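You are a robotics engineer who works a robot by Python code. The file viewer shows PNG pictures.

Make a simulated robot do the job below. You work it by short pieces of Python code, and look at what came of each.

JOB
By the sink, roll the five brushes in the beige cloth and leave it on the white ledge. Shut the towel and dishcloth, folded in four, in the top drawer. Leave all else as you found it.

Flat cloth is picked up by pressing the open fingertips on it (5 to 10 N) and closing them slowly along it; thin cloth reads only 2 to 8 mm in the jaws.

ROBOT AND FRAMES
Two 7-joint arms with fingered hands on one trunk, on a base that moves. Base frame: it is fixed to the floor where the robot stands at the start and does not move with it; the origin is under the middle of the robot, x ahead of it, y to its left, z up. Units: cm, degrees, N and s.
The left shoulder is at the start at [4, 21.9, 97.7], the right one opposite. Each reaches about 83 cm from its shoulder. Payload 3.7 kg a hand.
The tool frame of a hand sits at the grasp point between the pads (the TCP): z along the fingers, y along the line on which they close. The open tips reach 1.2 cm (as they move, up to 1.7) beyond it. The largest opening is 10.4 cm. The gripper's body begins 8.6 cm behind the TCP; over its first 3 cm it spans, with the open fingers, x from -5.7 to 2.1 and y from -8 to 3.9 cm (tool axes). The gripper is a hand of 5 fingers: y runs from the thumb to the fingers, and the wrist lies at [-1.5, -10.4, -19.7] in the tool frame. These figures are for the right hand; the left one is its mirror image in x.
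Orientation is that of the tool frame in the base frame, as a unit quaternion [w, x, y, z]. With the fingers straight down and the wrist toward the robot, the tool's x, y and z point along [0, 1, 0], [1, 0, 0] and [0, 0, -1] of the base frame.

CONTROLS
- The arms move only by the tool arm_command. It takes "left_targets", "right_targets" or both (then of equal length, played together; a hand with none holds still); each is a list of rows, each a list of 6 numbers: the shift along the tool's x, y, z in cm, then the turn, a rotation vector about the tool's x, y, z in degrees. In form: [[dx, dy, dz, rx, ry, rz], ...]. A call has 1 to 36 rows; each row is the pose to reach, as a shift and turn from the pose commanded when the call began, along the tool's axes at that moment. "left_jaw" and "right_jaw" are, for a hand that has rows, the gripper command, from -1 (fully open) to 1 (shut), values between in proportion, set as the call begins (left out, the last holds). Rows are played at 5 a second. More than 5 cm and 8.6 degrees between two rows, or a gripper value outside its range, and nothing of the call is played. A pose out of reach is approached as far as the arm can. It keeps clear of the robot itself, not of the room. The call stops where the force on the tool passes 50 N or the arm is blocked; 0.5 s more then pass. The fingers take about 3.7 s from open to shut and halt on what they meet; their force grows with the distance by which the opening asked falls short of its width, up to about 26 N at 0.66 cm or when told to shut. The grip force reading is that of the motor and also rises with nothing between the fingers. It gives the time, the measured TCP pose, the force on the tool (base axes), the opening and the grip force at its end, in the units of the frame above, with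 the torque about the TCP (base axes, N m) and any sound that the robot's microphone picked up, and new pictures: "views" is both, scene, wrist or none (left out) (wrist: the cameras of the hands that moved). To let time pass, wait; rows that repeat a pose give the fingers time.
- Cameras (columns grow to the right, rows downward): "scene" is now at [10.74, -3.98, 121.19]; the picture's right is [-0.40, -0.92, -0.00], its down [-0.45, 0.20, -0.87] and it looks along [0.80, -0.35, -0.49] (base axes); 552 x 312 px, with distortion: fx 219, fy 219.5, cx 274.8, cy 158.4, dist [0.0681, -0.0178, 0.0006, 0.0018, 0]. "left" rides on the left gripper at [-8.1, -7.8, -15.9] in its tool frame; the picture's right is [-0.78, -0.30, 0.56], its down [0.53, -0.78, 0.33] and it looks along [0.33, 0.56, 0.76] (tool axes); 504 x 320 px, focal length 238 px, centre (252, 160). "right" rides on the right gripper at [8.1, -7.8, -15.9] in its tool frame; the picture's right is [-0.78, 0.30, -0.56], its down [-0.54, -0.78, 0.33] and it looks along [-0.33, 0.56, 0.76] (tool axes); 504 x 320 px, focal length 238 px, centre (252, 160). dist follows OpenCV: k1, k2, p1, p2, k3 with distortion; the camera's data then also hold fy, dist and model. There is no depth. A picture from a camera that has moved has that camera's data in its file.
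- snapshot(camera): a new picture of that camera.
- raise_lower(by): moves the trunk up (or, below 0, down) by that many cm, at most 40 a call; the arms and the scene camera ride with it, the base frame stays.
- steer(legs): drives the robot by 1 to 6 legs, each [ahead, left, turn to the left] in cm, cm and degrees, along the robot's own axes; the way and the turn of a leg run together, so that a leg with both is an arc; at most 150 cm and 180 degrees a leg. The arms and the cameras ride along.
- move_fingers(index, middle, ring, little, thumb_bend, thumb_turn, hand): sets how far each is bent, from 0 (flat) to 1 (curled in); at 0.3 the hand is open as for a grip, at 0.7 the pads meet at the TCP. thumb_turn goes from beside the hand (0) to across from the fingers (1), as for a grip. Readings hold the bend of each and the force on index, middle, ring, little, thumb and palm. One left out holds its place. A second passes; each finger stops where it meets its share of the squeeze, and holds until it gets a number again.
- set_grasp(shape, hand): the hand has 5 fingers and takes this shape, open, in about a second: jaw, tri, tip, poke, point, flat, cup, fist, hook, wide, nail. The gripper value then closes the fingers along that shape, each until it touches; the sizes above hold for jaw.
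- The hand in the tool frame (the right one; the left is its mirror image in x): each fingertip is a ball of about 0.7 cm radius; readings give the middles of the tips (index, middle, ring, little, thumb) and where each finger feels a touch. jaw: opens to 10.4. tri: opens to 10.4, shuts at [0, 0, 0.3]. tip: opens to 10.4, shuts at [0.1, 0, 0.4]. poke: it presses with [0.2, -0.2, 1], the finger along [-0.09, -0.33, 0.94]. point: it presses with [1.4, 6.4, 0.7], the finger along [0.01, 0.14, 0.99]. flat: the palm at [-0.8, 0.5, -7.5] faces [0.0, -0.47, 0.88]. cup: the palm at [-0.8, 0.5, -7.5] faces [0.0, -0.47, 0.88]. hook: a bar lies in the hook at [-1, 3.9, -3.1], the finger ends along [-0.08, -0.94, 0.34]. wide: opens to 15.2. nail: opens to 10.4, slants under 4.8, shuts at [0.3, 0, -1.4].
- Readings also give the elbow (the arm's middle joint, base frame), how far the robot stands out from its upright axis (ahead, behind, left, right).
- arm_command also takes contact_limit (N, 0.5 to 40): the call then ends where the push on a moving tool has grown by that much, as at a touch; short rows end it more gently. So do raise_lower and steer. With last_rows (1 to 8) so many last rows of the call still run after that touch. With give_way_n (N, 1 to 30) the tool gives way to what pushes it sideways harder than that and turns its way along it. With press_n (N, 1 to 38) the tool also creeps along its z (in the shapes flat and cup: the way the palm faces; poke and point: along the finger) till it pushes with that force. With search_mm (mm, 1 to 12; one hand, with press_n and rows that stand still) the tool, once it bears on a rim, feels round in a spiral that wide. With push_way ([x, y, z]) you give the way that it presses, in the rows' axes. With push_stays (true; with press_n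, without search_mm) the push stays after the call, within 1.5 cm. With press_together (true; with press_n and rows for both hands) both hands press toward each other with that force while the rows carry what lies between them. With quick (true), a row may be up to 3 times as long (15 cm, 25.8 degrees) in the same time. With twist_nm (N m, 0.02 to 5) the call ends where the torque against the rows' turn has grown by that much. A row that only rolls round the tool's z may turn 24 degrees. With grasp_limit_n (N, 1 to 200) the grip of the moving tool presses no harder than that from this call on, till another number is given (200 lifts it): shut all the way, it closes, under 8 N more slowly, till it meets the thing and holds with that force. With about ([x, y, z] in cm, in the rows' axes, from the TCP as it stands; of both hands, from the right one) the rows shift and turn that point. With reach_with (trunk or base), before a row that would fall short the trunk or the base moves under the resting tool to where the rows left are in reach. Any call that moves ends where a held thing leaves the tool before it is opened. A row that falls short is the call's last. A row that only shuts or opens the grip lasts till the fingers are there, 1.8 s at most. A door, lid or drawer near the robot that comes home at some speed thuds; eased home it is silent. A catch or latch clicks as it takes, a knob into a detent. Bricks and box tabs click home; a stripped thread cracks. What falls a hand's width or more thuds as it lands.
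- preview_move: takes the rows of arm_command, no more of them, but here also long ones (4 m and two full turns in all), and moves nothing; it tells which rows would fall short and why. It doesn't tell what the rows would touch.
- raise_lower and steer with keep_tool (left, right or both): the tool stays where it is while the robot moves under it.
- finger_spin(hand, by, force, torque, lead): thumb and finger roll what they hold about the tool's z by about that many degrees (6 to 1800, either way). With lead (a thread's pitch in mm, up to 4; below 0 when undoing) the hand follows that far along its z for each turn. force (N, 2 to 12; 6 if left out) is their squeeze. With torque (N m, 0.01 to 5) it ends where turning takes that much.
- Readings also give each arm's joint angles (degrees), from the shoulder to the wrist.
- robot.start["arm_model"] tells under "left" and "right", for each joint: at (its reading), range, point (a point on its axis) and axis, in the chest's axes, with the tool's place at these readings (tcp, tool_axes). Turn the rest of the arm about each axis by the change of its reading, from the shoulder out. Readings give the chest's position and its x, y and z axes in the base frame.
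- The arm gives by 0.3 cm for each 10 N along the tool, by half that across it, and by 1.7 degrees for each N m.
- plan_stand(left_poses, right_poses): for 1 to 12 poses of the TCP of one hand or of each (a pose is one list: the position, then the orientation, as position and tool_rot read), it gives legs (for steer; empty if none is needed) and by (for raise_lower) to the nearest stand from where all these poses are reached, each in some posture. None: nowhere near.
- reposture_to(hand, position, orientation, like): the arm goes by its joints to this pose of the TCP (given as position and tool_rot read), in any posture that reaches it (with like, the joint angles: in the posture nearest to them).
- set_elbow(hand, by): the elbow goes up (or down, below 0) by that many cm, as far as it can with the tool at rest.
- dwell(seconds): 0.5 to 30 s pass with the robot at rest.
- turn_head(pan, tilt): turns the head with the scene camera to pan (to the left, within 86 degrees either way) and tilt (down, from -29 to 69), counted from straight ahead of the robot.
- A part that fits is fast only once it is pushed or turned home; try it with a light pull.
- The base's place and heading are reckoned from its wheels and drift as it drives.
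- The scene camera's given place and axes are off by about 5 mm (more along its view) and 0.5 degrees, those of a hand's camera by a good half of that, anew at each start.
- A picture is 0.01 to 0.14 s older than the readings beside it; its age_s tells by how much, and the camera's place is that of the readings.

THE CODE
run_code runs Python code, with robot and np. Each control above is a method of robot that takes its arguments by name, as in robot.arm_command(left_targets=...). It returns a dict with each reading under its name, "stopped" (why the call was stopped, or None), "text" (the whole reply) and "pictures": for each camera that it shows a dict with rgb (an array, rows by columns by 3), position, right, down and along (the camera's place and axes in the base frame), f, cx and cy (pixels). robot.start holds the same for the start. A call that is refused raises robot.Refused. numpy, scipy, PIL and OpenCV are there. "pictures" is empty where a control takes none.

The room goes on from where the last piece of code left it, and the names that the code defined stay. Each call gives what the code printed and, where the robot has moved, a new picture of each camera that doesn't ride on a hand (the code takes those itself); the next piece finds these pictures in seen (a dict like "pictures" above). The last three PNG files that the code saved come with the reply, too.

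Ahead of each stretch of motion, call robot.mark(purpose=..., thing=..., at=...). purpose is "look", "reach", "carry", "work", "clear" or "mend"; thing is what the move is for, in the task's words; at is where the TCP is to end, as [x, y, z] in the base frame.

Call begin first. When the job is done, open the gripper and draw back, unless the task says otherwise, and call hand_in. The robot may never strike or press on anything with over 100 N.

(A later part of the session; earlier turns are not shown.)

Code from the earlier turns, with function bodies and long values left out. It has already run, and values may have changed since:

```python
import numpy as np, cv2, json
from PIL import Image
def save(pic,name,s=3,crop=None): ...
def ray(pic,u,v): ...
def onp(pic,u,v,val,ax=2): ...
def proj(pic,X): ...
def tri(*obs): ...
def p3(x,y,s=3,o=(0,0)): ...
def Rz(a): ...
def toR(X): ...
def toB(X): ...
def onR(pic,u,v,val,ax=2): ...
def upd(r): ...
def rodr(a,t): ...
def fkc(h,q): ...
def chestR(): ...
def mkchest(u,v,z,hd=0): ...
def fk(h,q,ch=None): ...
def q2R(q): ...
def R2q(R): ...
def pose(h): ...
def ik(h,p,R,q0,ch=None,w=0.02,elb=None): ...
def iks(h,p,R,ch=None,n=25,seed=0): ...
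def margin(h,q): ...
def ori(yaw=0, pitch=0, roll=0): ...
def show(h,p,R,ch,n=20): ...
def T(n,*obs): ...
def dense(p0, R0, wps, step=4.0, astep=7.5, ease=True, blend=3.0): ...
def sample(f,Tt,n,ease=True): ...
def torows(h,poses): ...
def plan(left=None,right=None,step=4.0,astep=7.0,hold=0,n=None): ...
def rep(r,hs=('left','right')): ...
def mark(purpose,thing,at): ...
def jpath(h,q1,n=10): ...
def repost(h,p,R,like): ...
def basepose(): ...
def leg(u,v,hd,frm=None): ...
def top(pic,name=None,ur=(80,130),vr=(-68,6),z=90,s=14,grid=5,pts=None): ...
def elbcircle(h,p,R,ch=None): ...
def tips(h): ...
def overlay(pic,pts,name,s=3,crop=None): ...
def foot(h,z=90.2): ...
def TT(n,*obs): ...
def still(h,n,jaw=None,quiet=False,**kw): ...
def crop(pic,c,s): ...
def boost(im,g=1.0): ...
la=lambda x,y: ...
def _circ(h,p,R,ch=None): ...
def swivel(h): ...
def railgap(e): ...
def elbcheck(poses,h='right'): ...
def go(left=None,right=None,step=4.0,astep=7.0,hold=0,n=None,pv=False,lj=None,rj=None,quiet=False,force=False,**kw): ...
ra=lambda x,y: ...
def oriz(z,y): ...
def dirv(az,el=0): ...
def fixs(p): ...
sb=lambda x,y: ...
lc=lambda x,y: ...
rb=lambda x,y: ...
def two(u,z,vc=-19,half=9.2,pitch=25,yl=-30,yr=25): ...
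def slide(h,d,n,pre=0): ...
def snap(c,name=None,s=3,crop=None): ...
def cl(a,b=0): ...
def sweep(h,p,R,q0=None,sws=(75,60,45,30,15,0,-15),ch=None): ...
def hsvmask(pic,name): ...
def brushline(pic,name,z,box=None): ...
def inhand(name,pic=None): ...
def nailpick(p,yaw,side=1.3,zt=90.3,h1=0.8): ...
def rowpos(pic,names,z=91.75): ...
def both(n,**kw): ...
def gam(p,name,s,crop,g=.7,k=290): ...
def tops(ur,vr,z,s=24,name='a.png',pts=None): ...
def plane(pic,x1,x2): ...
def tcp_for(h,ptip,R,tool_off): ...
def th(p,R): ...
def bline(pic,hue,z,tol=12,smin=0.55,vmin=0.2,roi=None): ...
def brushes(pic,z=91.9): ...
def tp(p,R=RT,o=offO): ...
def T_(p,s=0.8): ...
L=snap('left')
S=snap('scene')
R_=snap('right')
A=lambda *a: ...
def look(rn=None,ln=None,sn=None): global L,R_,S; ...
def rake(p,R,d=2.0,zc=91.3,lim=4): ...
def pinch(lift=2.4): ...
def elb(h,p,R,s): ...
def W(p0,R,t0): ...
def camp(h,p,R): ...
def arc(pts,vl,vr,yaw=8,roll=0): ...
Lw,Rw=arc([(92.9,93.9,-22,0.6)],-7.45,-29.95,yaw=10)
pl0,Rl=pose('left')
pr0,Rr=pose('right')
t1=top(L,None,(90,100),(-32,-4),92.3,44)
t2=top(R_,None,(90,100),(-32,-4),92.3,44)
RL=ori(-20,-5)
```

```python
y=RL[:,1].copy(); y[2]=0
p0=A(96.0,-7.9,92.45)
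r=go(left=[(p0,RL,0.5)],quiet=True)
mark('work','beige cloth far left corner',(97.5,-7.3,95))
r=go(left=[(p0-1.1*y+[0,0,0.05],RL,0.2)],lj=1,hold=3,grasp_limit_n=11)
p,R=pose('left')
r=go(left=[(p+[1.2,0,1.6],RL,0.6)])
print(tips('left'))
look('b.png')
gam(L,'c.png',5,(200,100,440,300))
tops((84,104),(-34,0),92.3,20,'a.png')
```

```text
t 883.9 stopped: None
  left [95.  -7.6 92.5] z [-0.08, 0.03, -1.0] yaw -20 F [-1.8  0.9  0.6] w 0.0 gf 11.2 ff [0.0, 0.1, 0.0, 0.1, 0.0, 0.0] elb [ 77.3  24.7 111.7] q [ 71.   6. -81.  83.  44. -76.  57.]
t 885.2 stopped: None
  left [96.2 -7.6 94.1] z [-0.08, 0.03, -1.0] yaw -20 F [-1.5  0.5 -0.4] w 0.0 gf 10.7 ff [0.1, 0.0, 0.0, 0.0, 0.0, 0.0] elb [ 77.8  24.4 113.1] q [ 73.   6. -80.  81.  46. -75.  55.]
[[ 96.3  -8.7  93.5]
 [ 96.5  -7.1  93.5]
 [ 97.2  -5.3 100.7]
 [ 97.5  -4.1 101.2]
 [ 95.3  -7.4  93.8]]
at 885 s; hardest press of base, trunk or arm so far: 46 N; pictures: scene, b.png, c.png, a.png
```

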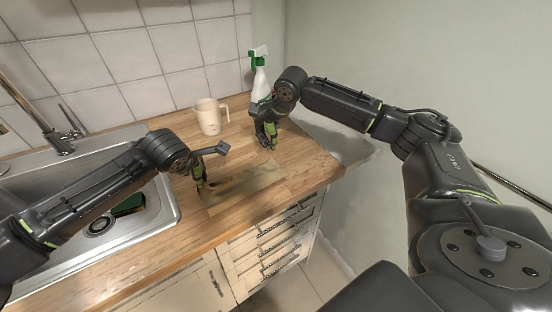

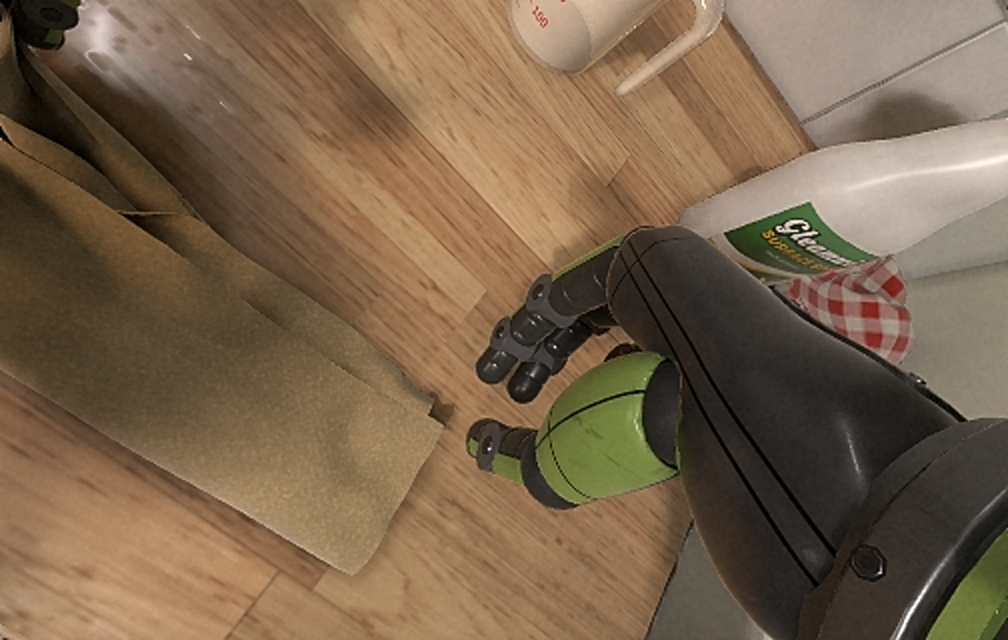

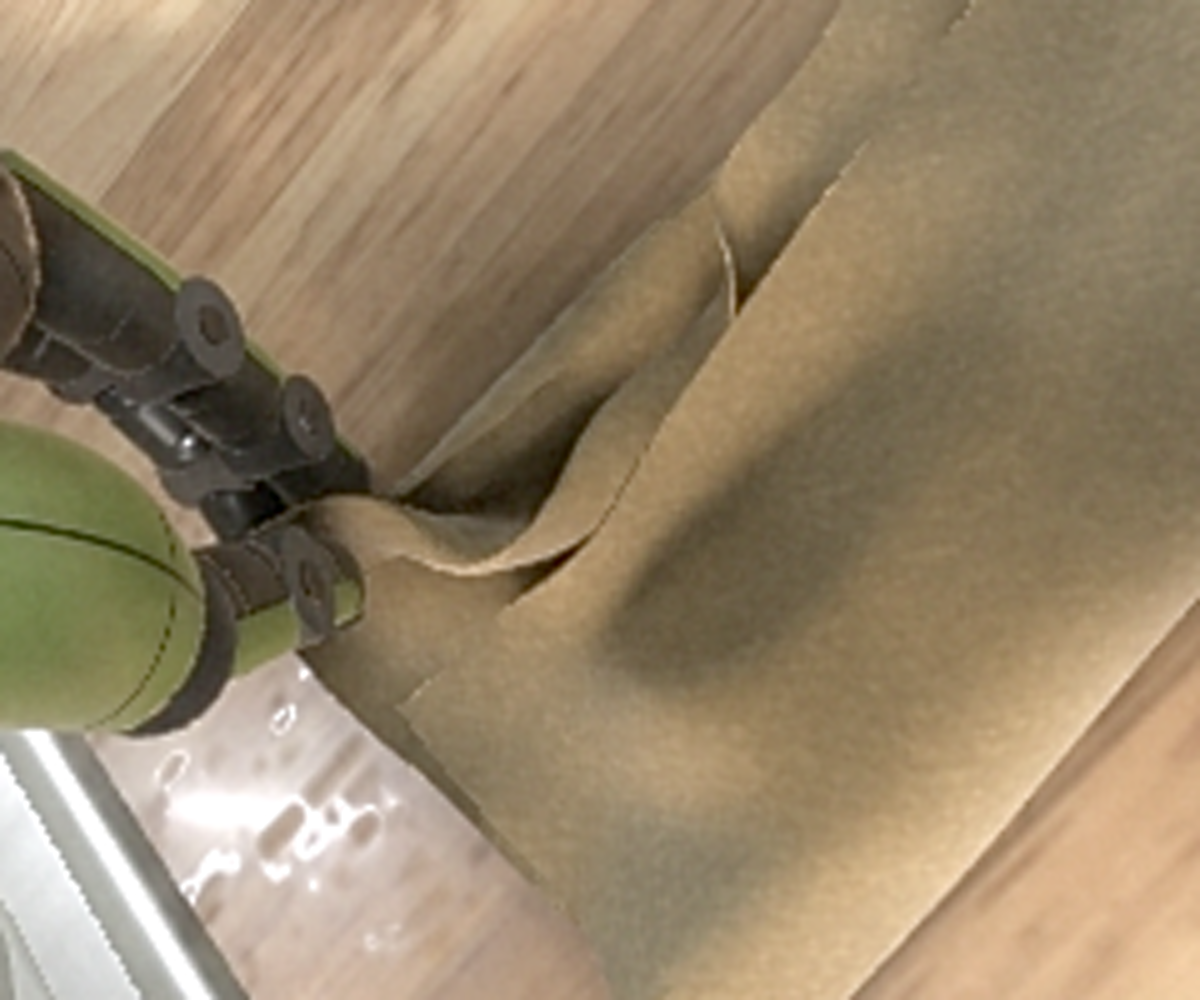

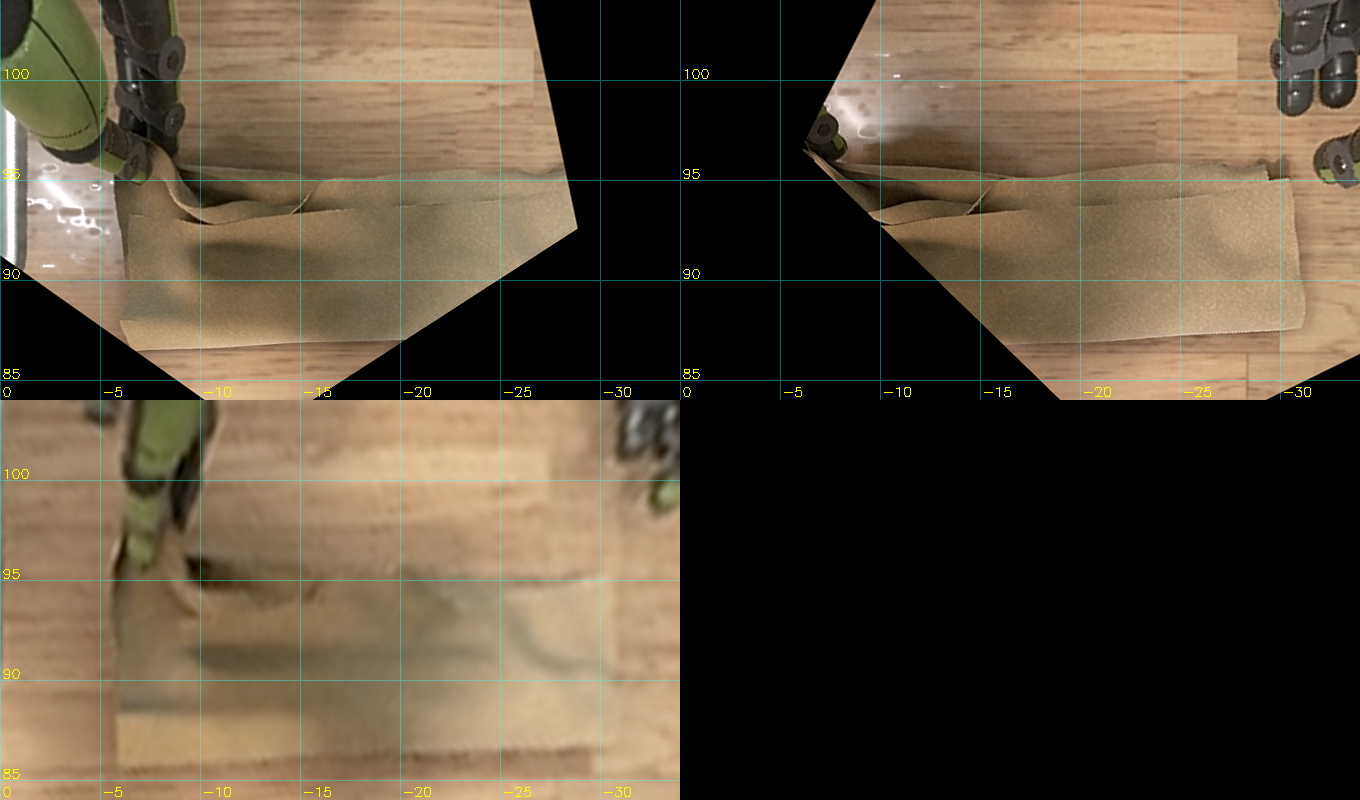

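```python
mark('work','beige cloth outer flap',(99,-6.6,95.2))
r=go(left=[(A(99.0,-6.7,95.2),ori(-20,-10),0.7)])
look('b.png')
gam(L,'c.png',4,(200,20,500,300))
tops((84,104),(-34,0),92.3,20,'a.png')
```

```text
t 886.9 stopped: None
  left [99.  -6.7 95.2] z [-0.16, 0.06, -0.98] yaw -20 F [-2.1  0.3 -0.3] w 0.0 gf 11.4 ff [0.0, 0.0, 0.0, 0.0, 0.0, 0.0] elb [ 78.2  22.7 114.5] q [ 76.   3. -78.  69.  54. -76.  45.]
at 887 s; hardest press of base, trunk or arm so far: 46 N; pictures: scene, b.png, c.png, a.png
```

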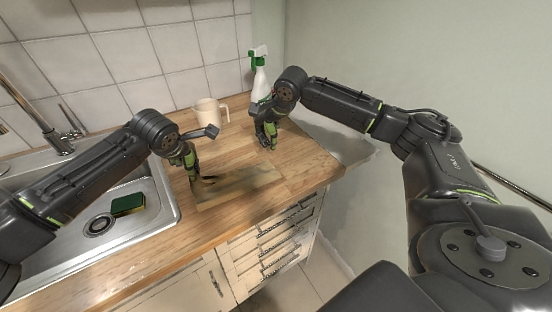

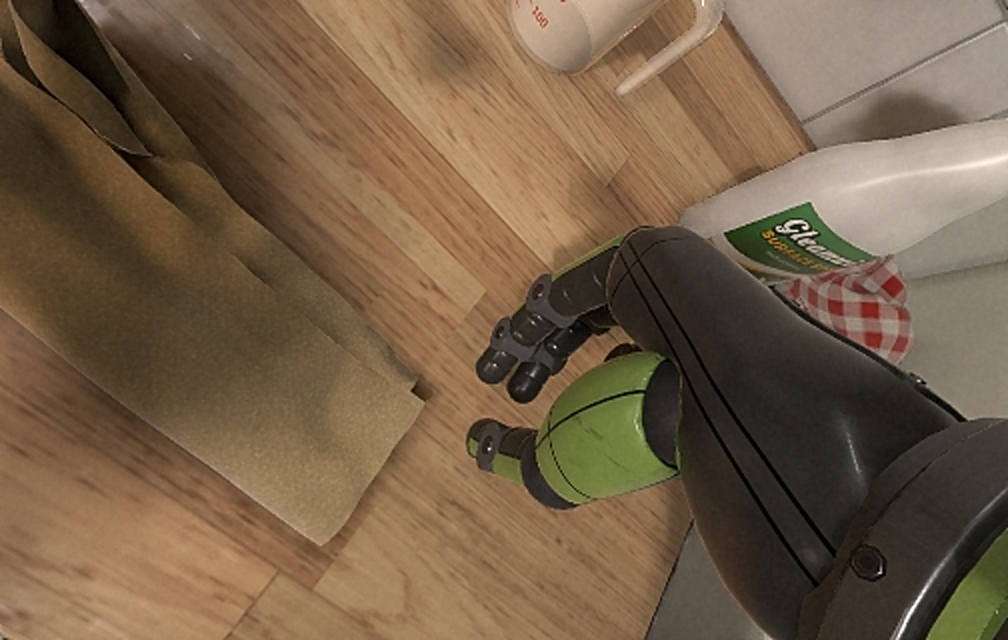

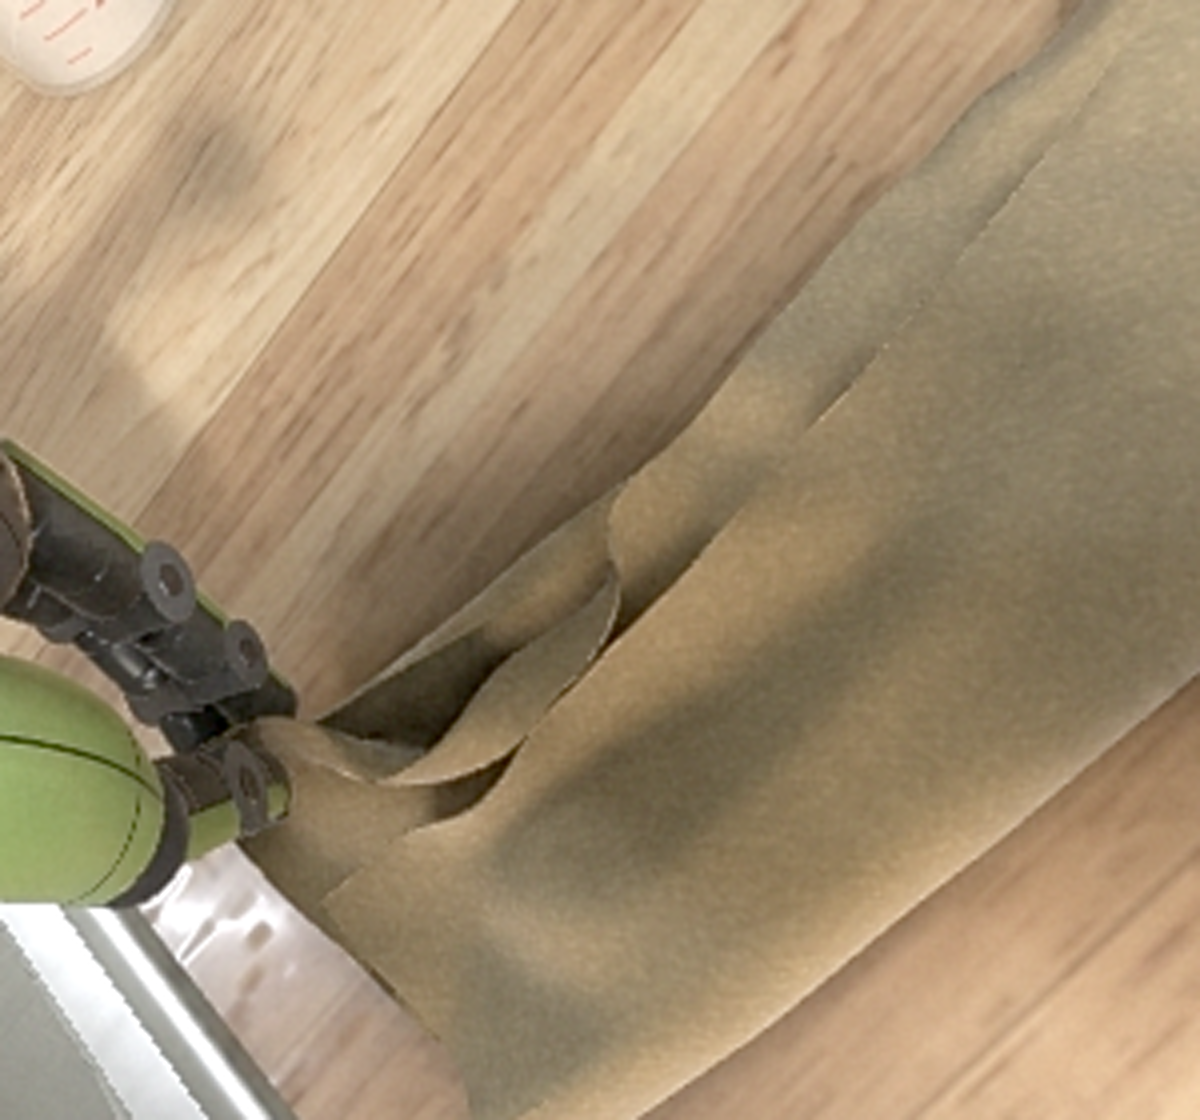

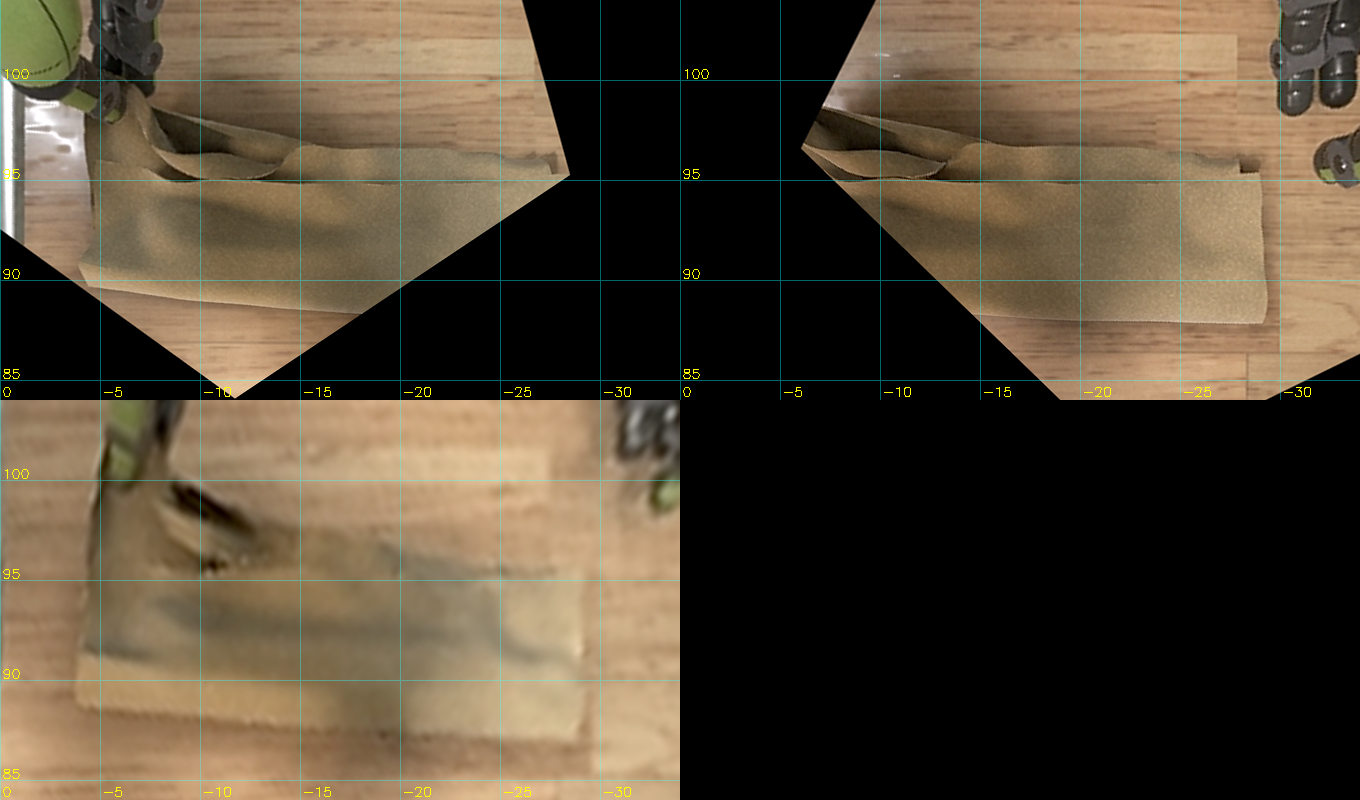

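```python
RR=ori(17,2)
mark('reach','beige cloth pleat, right end',(92.6,-27.0,92.3))
r=go(right=[(A(93.2,-27.2,97),RR,2),(A(92.65,-27.05,94.6),RR,1.0)],rj=-0.09,hold=3)
print(tips('right'))
look('b.png')
T=tips('right')
t1=top(L,None,(85,101),(-34,-14),92.0,36); t2=top(R_,None,(85,101),(-34,-14),92.0,36)
def dots(im,T,u1,v1,s):
    im=im.copy()
    for q in T: cv2.circle(im,(int((v1-q[1])*s),int((u1-q[0])*s)),int(.7*s),(255,0,0),1)
    return im
Image.fromarray(np.hstack([dots(t,T[[0,1,4]],101,-14,36) for t in(t1,t2)])).save('a.png')
```

```text
t 888.7 stopped: None
  right [ 92.6 -27.1  94.6] z [0.04, 0.01, -1.0] yaw 17 F [-0.4  0.4  0.5] w 5.52 gf 0.1 ff [0.0, 0.0, 0.1, 0.0, 0.0, 0.1] elb [ 58.5 -49.1 114. ] q [ 51.  67. -58. 112.  57. -56.  29.]
[[ 95.8 -25.3  94.2]
 [ 96.2 -26.9  94.3]
 [ 92.4 -29.7 100. ]
 [ 92.7 -30.8 100.7]
 [ 89.1 -28.1  94.2]]
at 889 s; hardest press of base, trunk or arm so far: 46 N; pictures: scene, b.png, a.png
```

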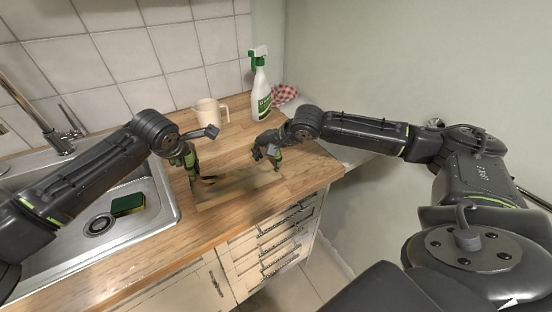

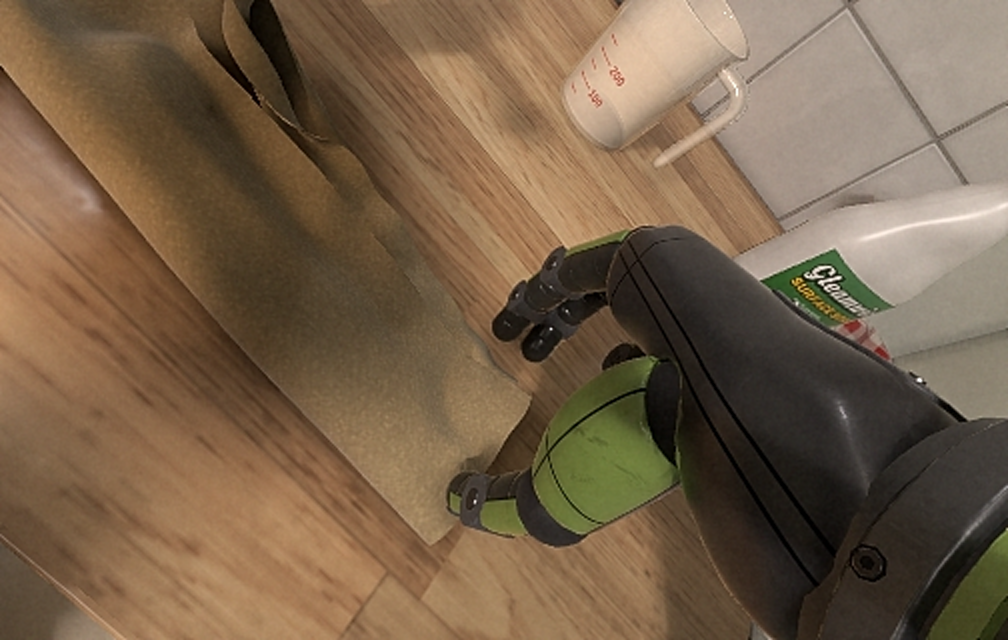

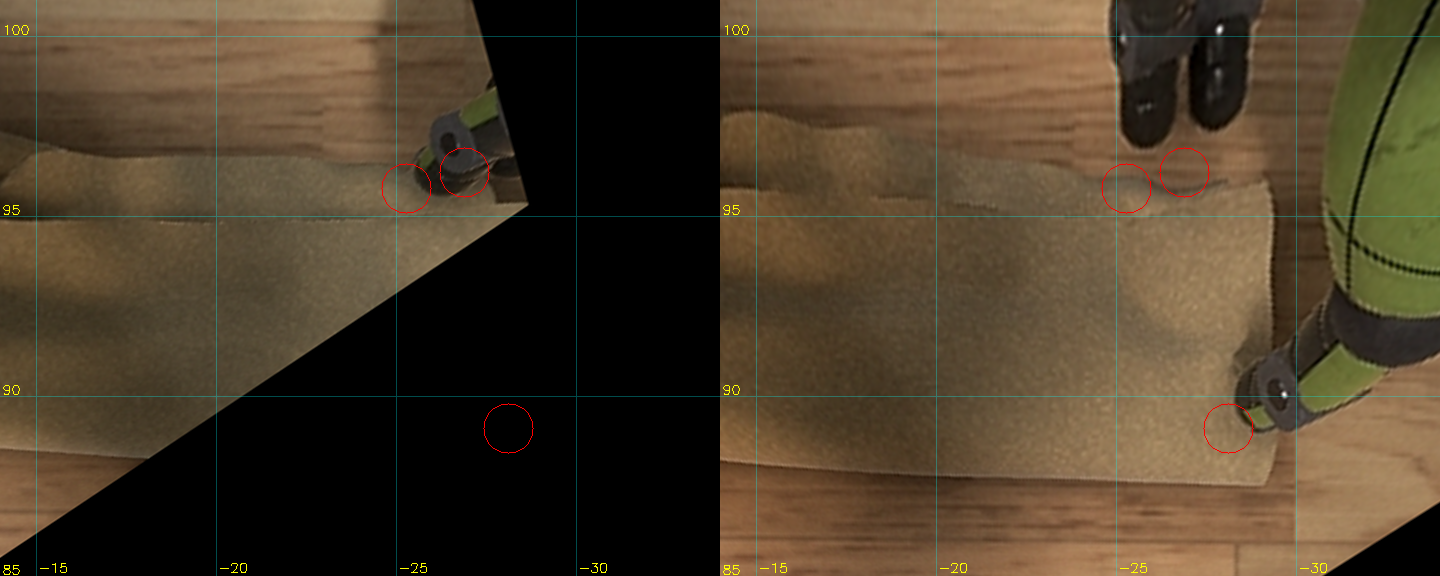

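```python
mark('work','beige cloth pleat, right end',(94.9,-26.9,92.2))
r=go(right=[(A(92.55,-27.05,92.7),RR,0.6),(A(92.55,-27.05,91.7),RR,0.25)],contact_limit=4)
print(tips('right'))
look('b.png')
gam(R_,'c.png',5,(130,100,330,300))
tops((84,104),(-34,0),92.0,20,'a.png')
```

```text
t 891.1 stopped: stopped in row 8 (right hand): the force on the tool changed by as much as was asked; the commanded pose now lies on the row's line, as far along as the tool got
  right [ 92.6 -27.1  92.3] z [0.03, 0.01, -1.0] yaw 17 F [-0.6  0.1  1.3] w 5.6 gf 0.0 ff [0.0, 0.0, 0.0, 0.0, 0.1, 0.1] elb [ 58.5 -48.9 113.2] q [ 49.  66. -59. 111.  55. -53.  29.]
[[ 95.8 -25.3  92. ]
 [ 96.3 -26.9  92. ]
 [ 92.4 -29.8  97.8]
 [ 92.8 -30.9  98.4]
 [ 89.2 -28.2  91.9]]
at 891 s; hardest press of base, trunk or arm so far: 46 N; pictures: scene, b.png, c.png, a.png
```

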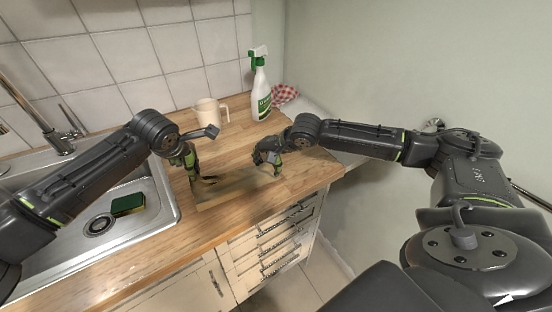

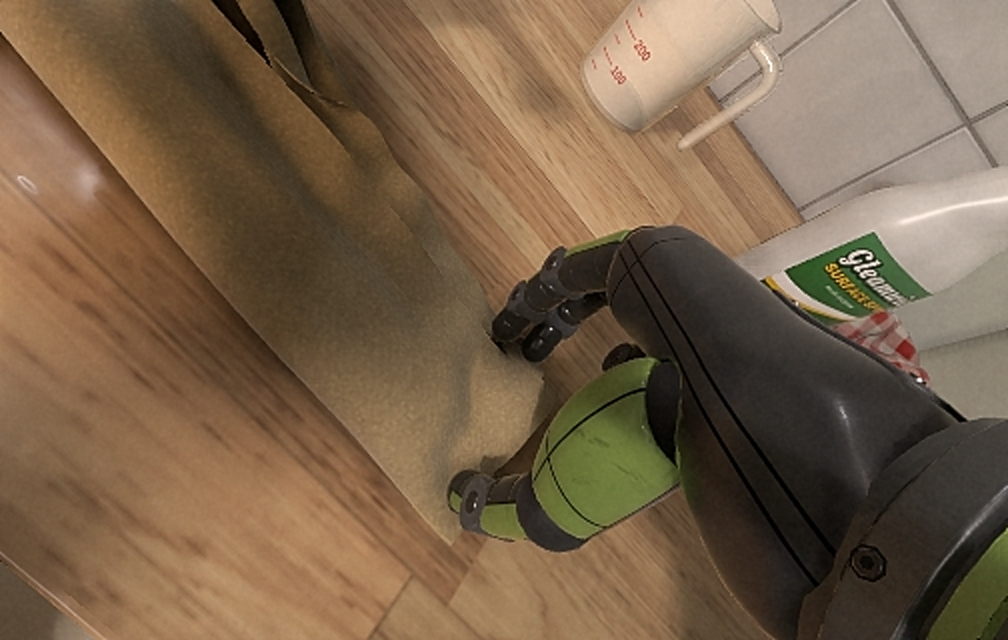

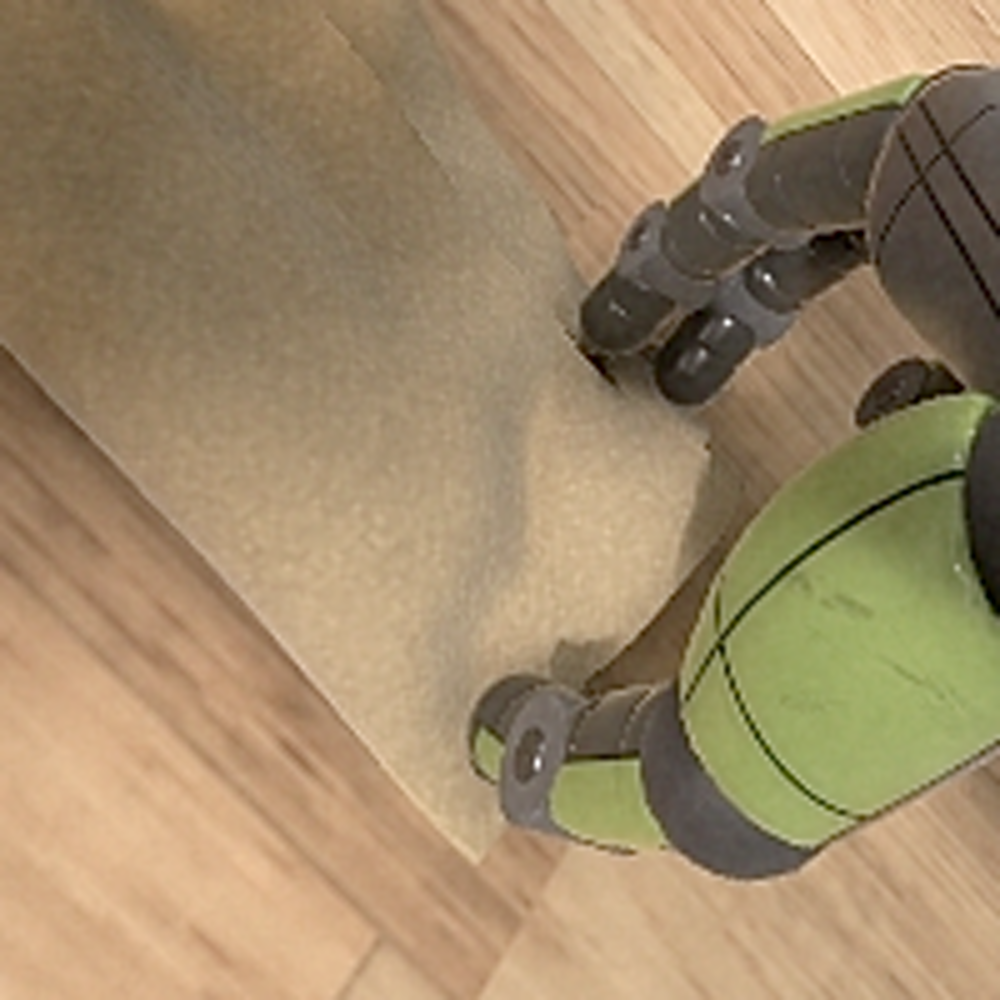

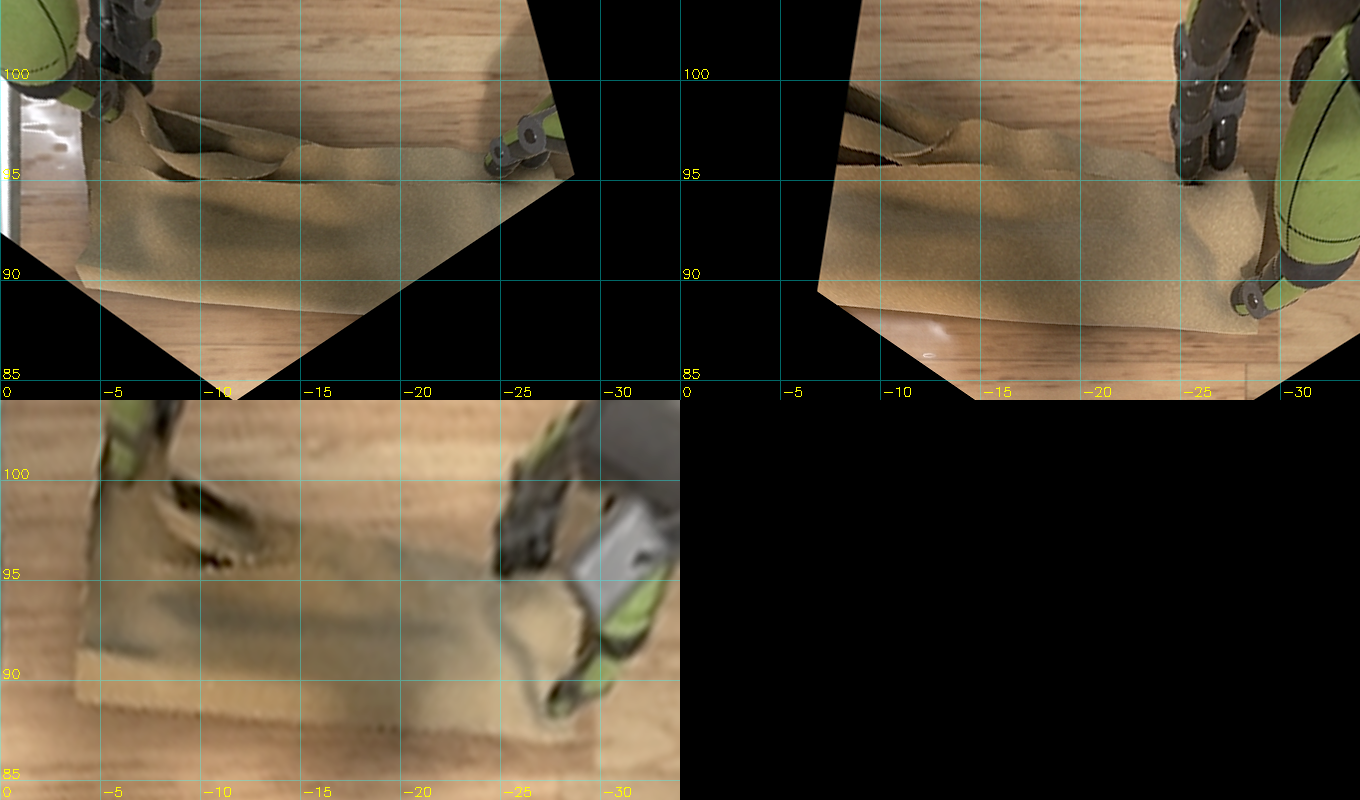

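```python
r=still('right',2,press_n=5.5)
p,R=pose('right')
r=go(right=[(A(95.05,-27.15,p[2]-0.05),ori(10,1),0.3)],rj=-1,hold=2,press_n=5.5)
print(tips('right'))
look('b.png','c.png')
tops((84,106),(-34,0),91.6,20,'a.png')
```

```text
t 892.0 stopped: None
  right [ 92.6 -27.   92.3] z [0.04, 0.01, -1.0] yaw 17 F [-0.3  0.6  5.7] w 5.64 gf 0.0 ff [0.0, 0.1, 0.1, 0.0, 0.0, 0.0] elb [ 58.5 -48.9 113.2] q [ 49.  66. -59. 111.  55. -53.  29.]
t 894.9 stopped: None
  right [ 95.1 -27.1  92. ] z [0.01, 0.0, -1.0] yaw 10 F [-1.2 -0.4  4.3] w 10.24 gf 0.1 ff [0.0, 0.9, 0.0, 0.0, 0.0, 0.0] elb [ 60.8 -47.3 111.9] q [ 51.  61. -58. 106.  51. -59.  35.]
[[100.7 -25.2  91.8]
 [101.  -27.   91.6]
 [ 94.7 -29.7  97.5]
 [ 94.9 -30.9  98.2]
 [ 89.4 -28.1  91.8]]
at 895 s; hardest press of base, trunk or arm so far: 46 N; pictures: scene, b.png, c.png, a.png
```

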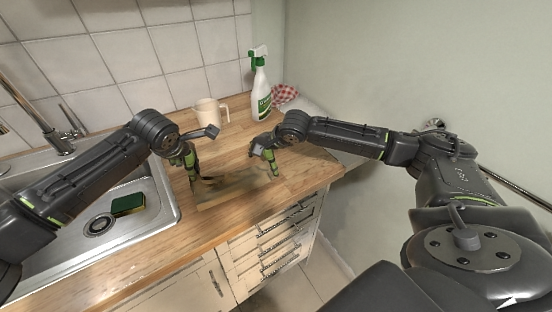

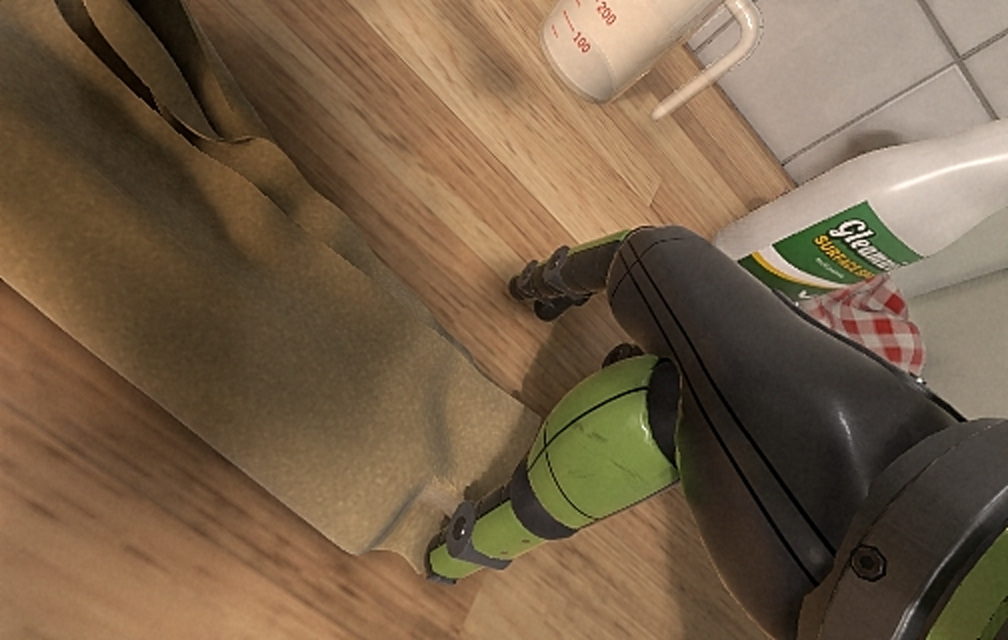

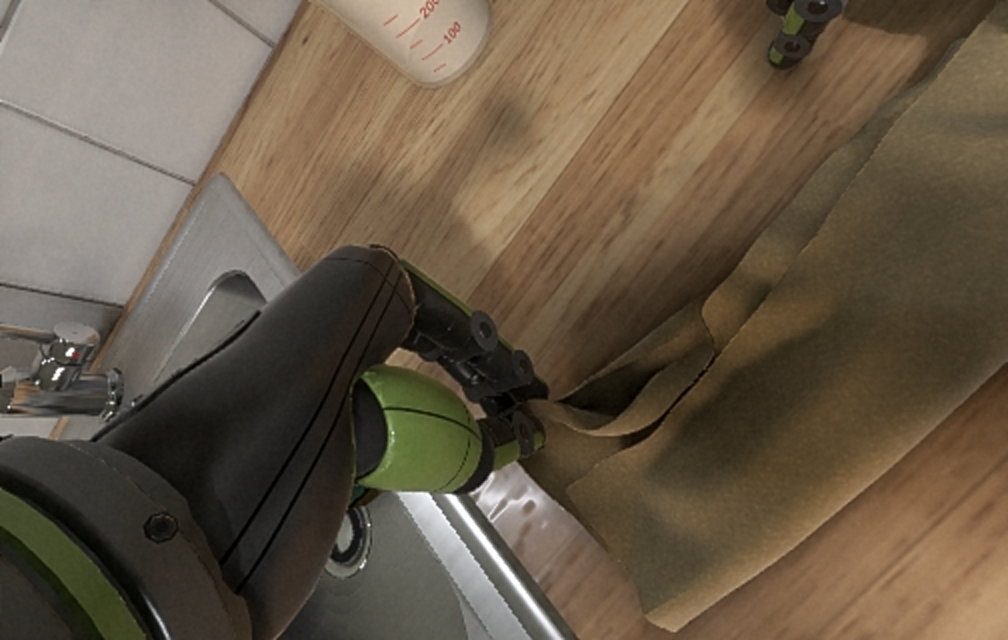

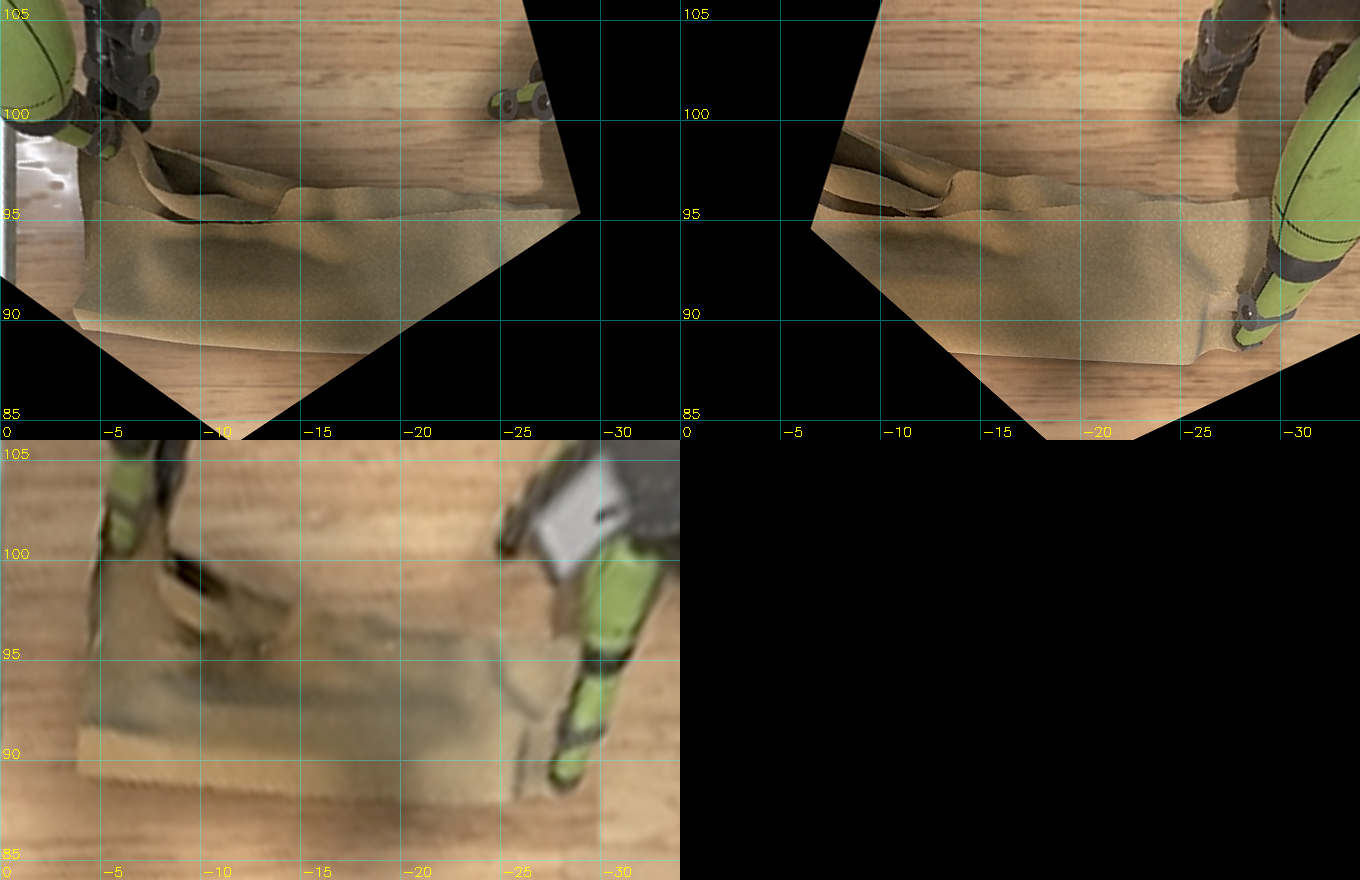

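```python
mark('work','beige cloth outer flap',(99.8,-4.6,96.3))
r=go(left=[(A(99.7,-4.7,96.2),ori(-20,-10),0.5)],contact_limit=3)
look('b.png','c.png')
tops((84,106),(-34,0),92.0,20,'a.png')
```

```text
t 896.5 stopped: None
  left [99.7 -4.7 96.2] z [-0.16, 0.06, -0.98] yaw -20 F [-1.6 -0.  -0.2] w 0.0 gf 10.6 ff [0.0, 0.0, 0.1, 0.0, 0.0, 0.0] elb [ 78.2  24.2 114.9] q [ 76.   6. -77.  70.  55. -76.  44.]
at 899 s; hardest press of base, trunk or arm so far: 46 N; pictures: scene, b.png, c.png, a.png
```

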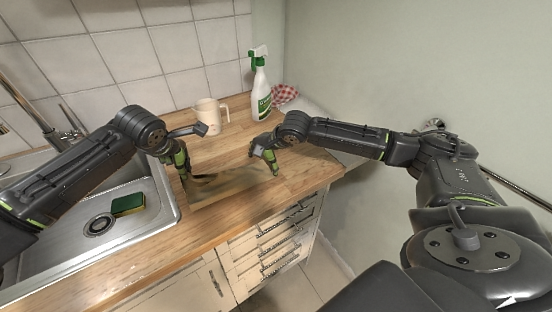

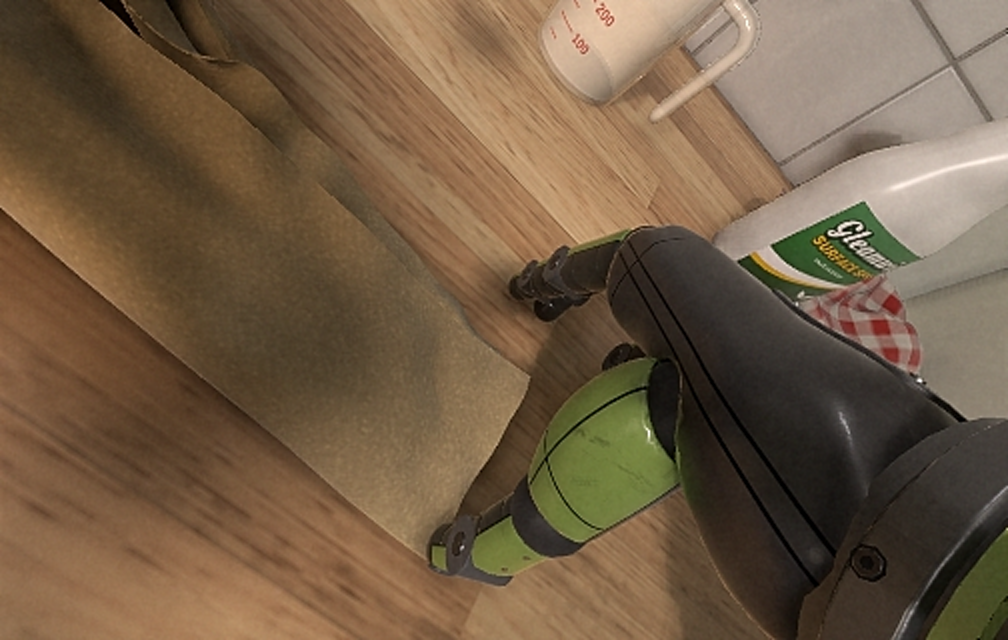

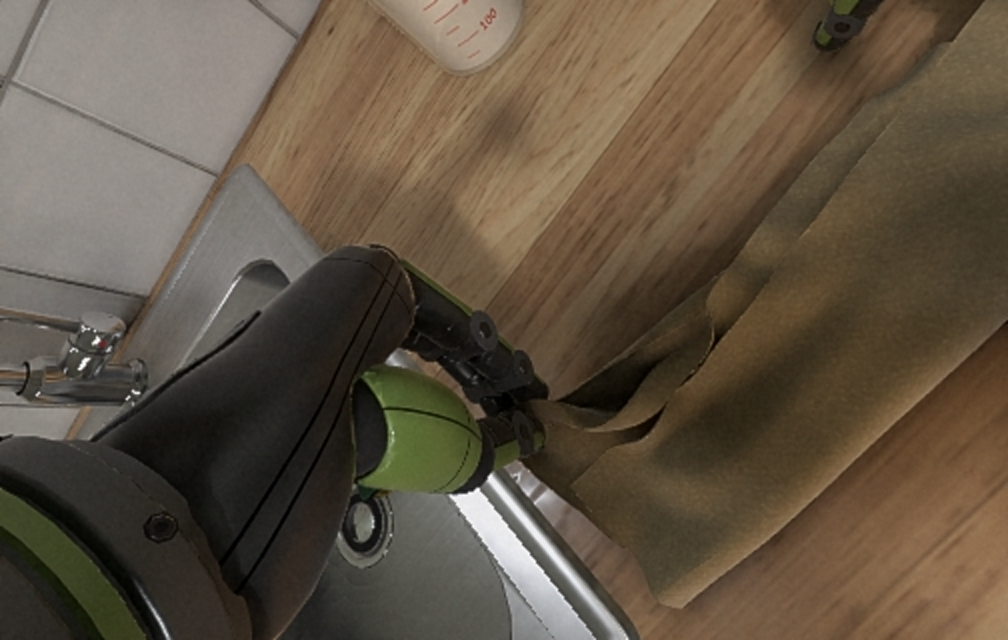

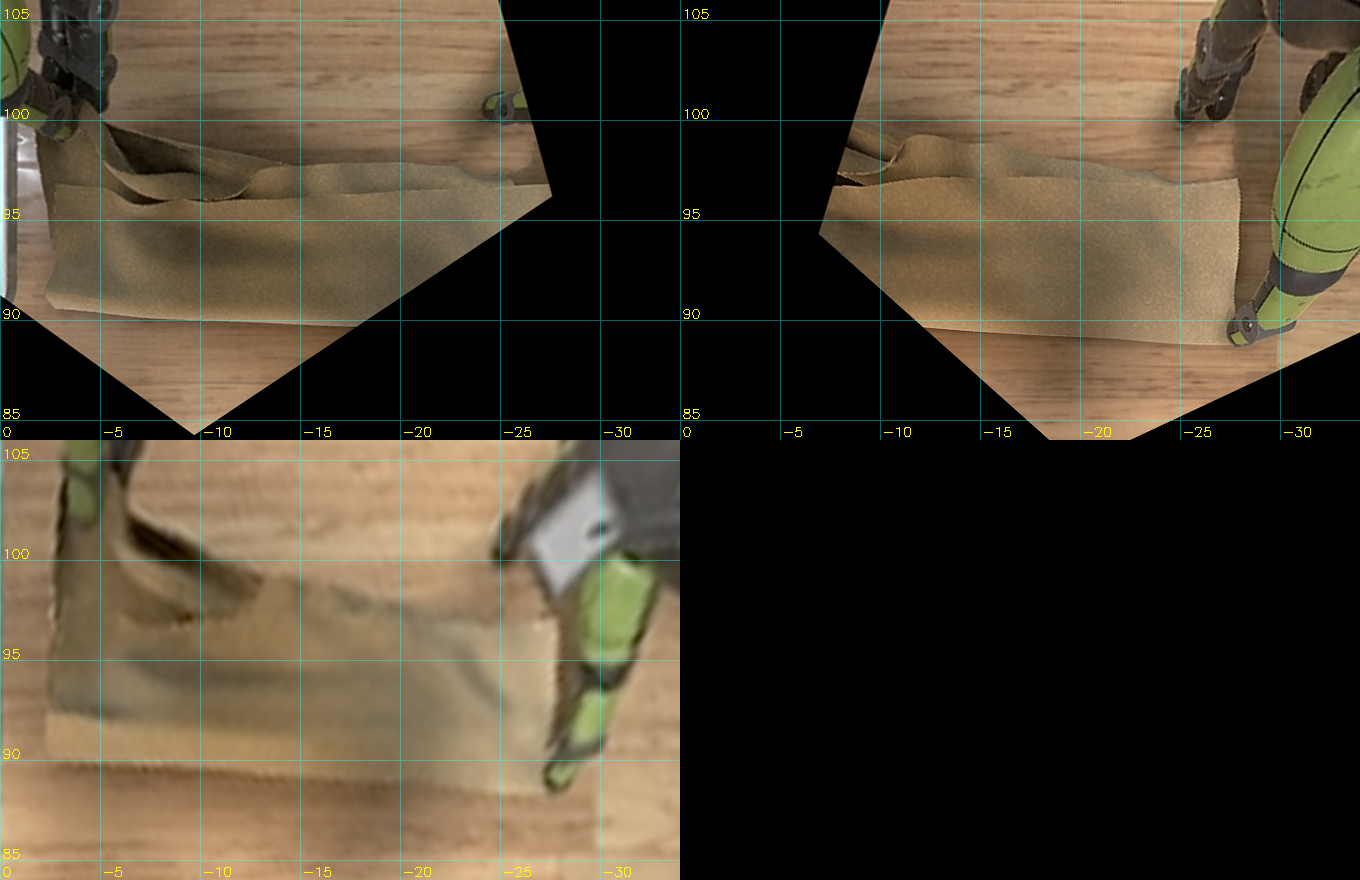

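```python
gam(L,'a.png',9,(240,120,380,260),g=.55,k=300)
gam(R_,'b.png',7,(0,0,170,130),g=.55,k=300)
gam(S,'c.png',10,(160,130,290,220),g=.7)
```

```text
at 899 s; hardest press of base, trunk or arm so far: 46 N; pictures: a.png, b.png, c.png
```

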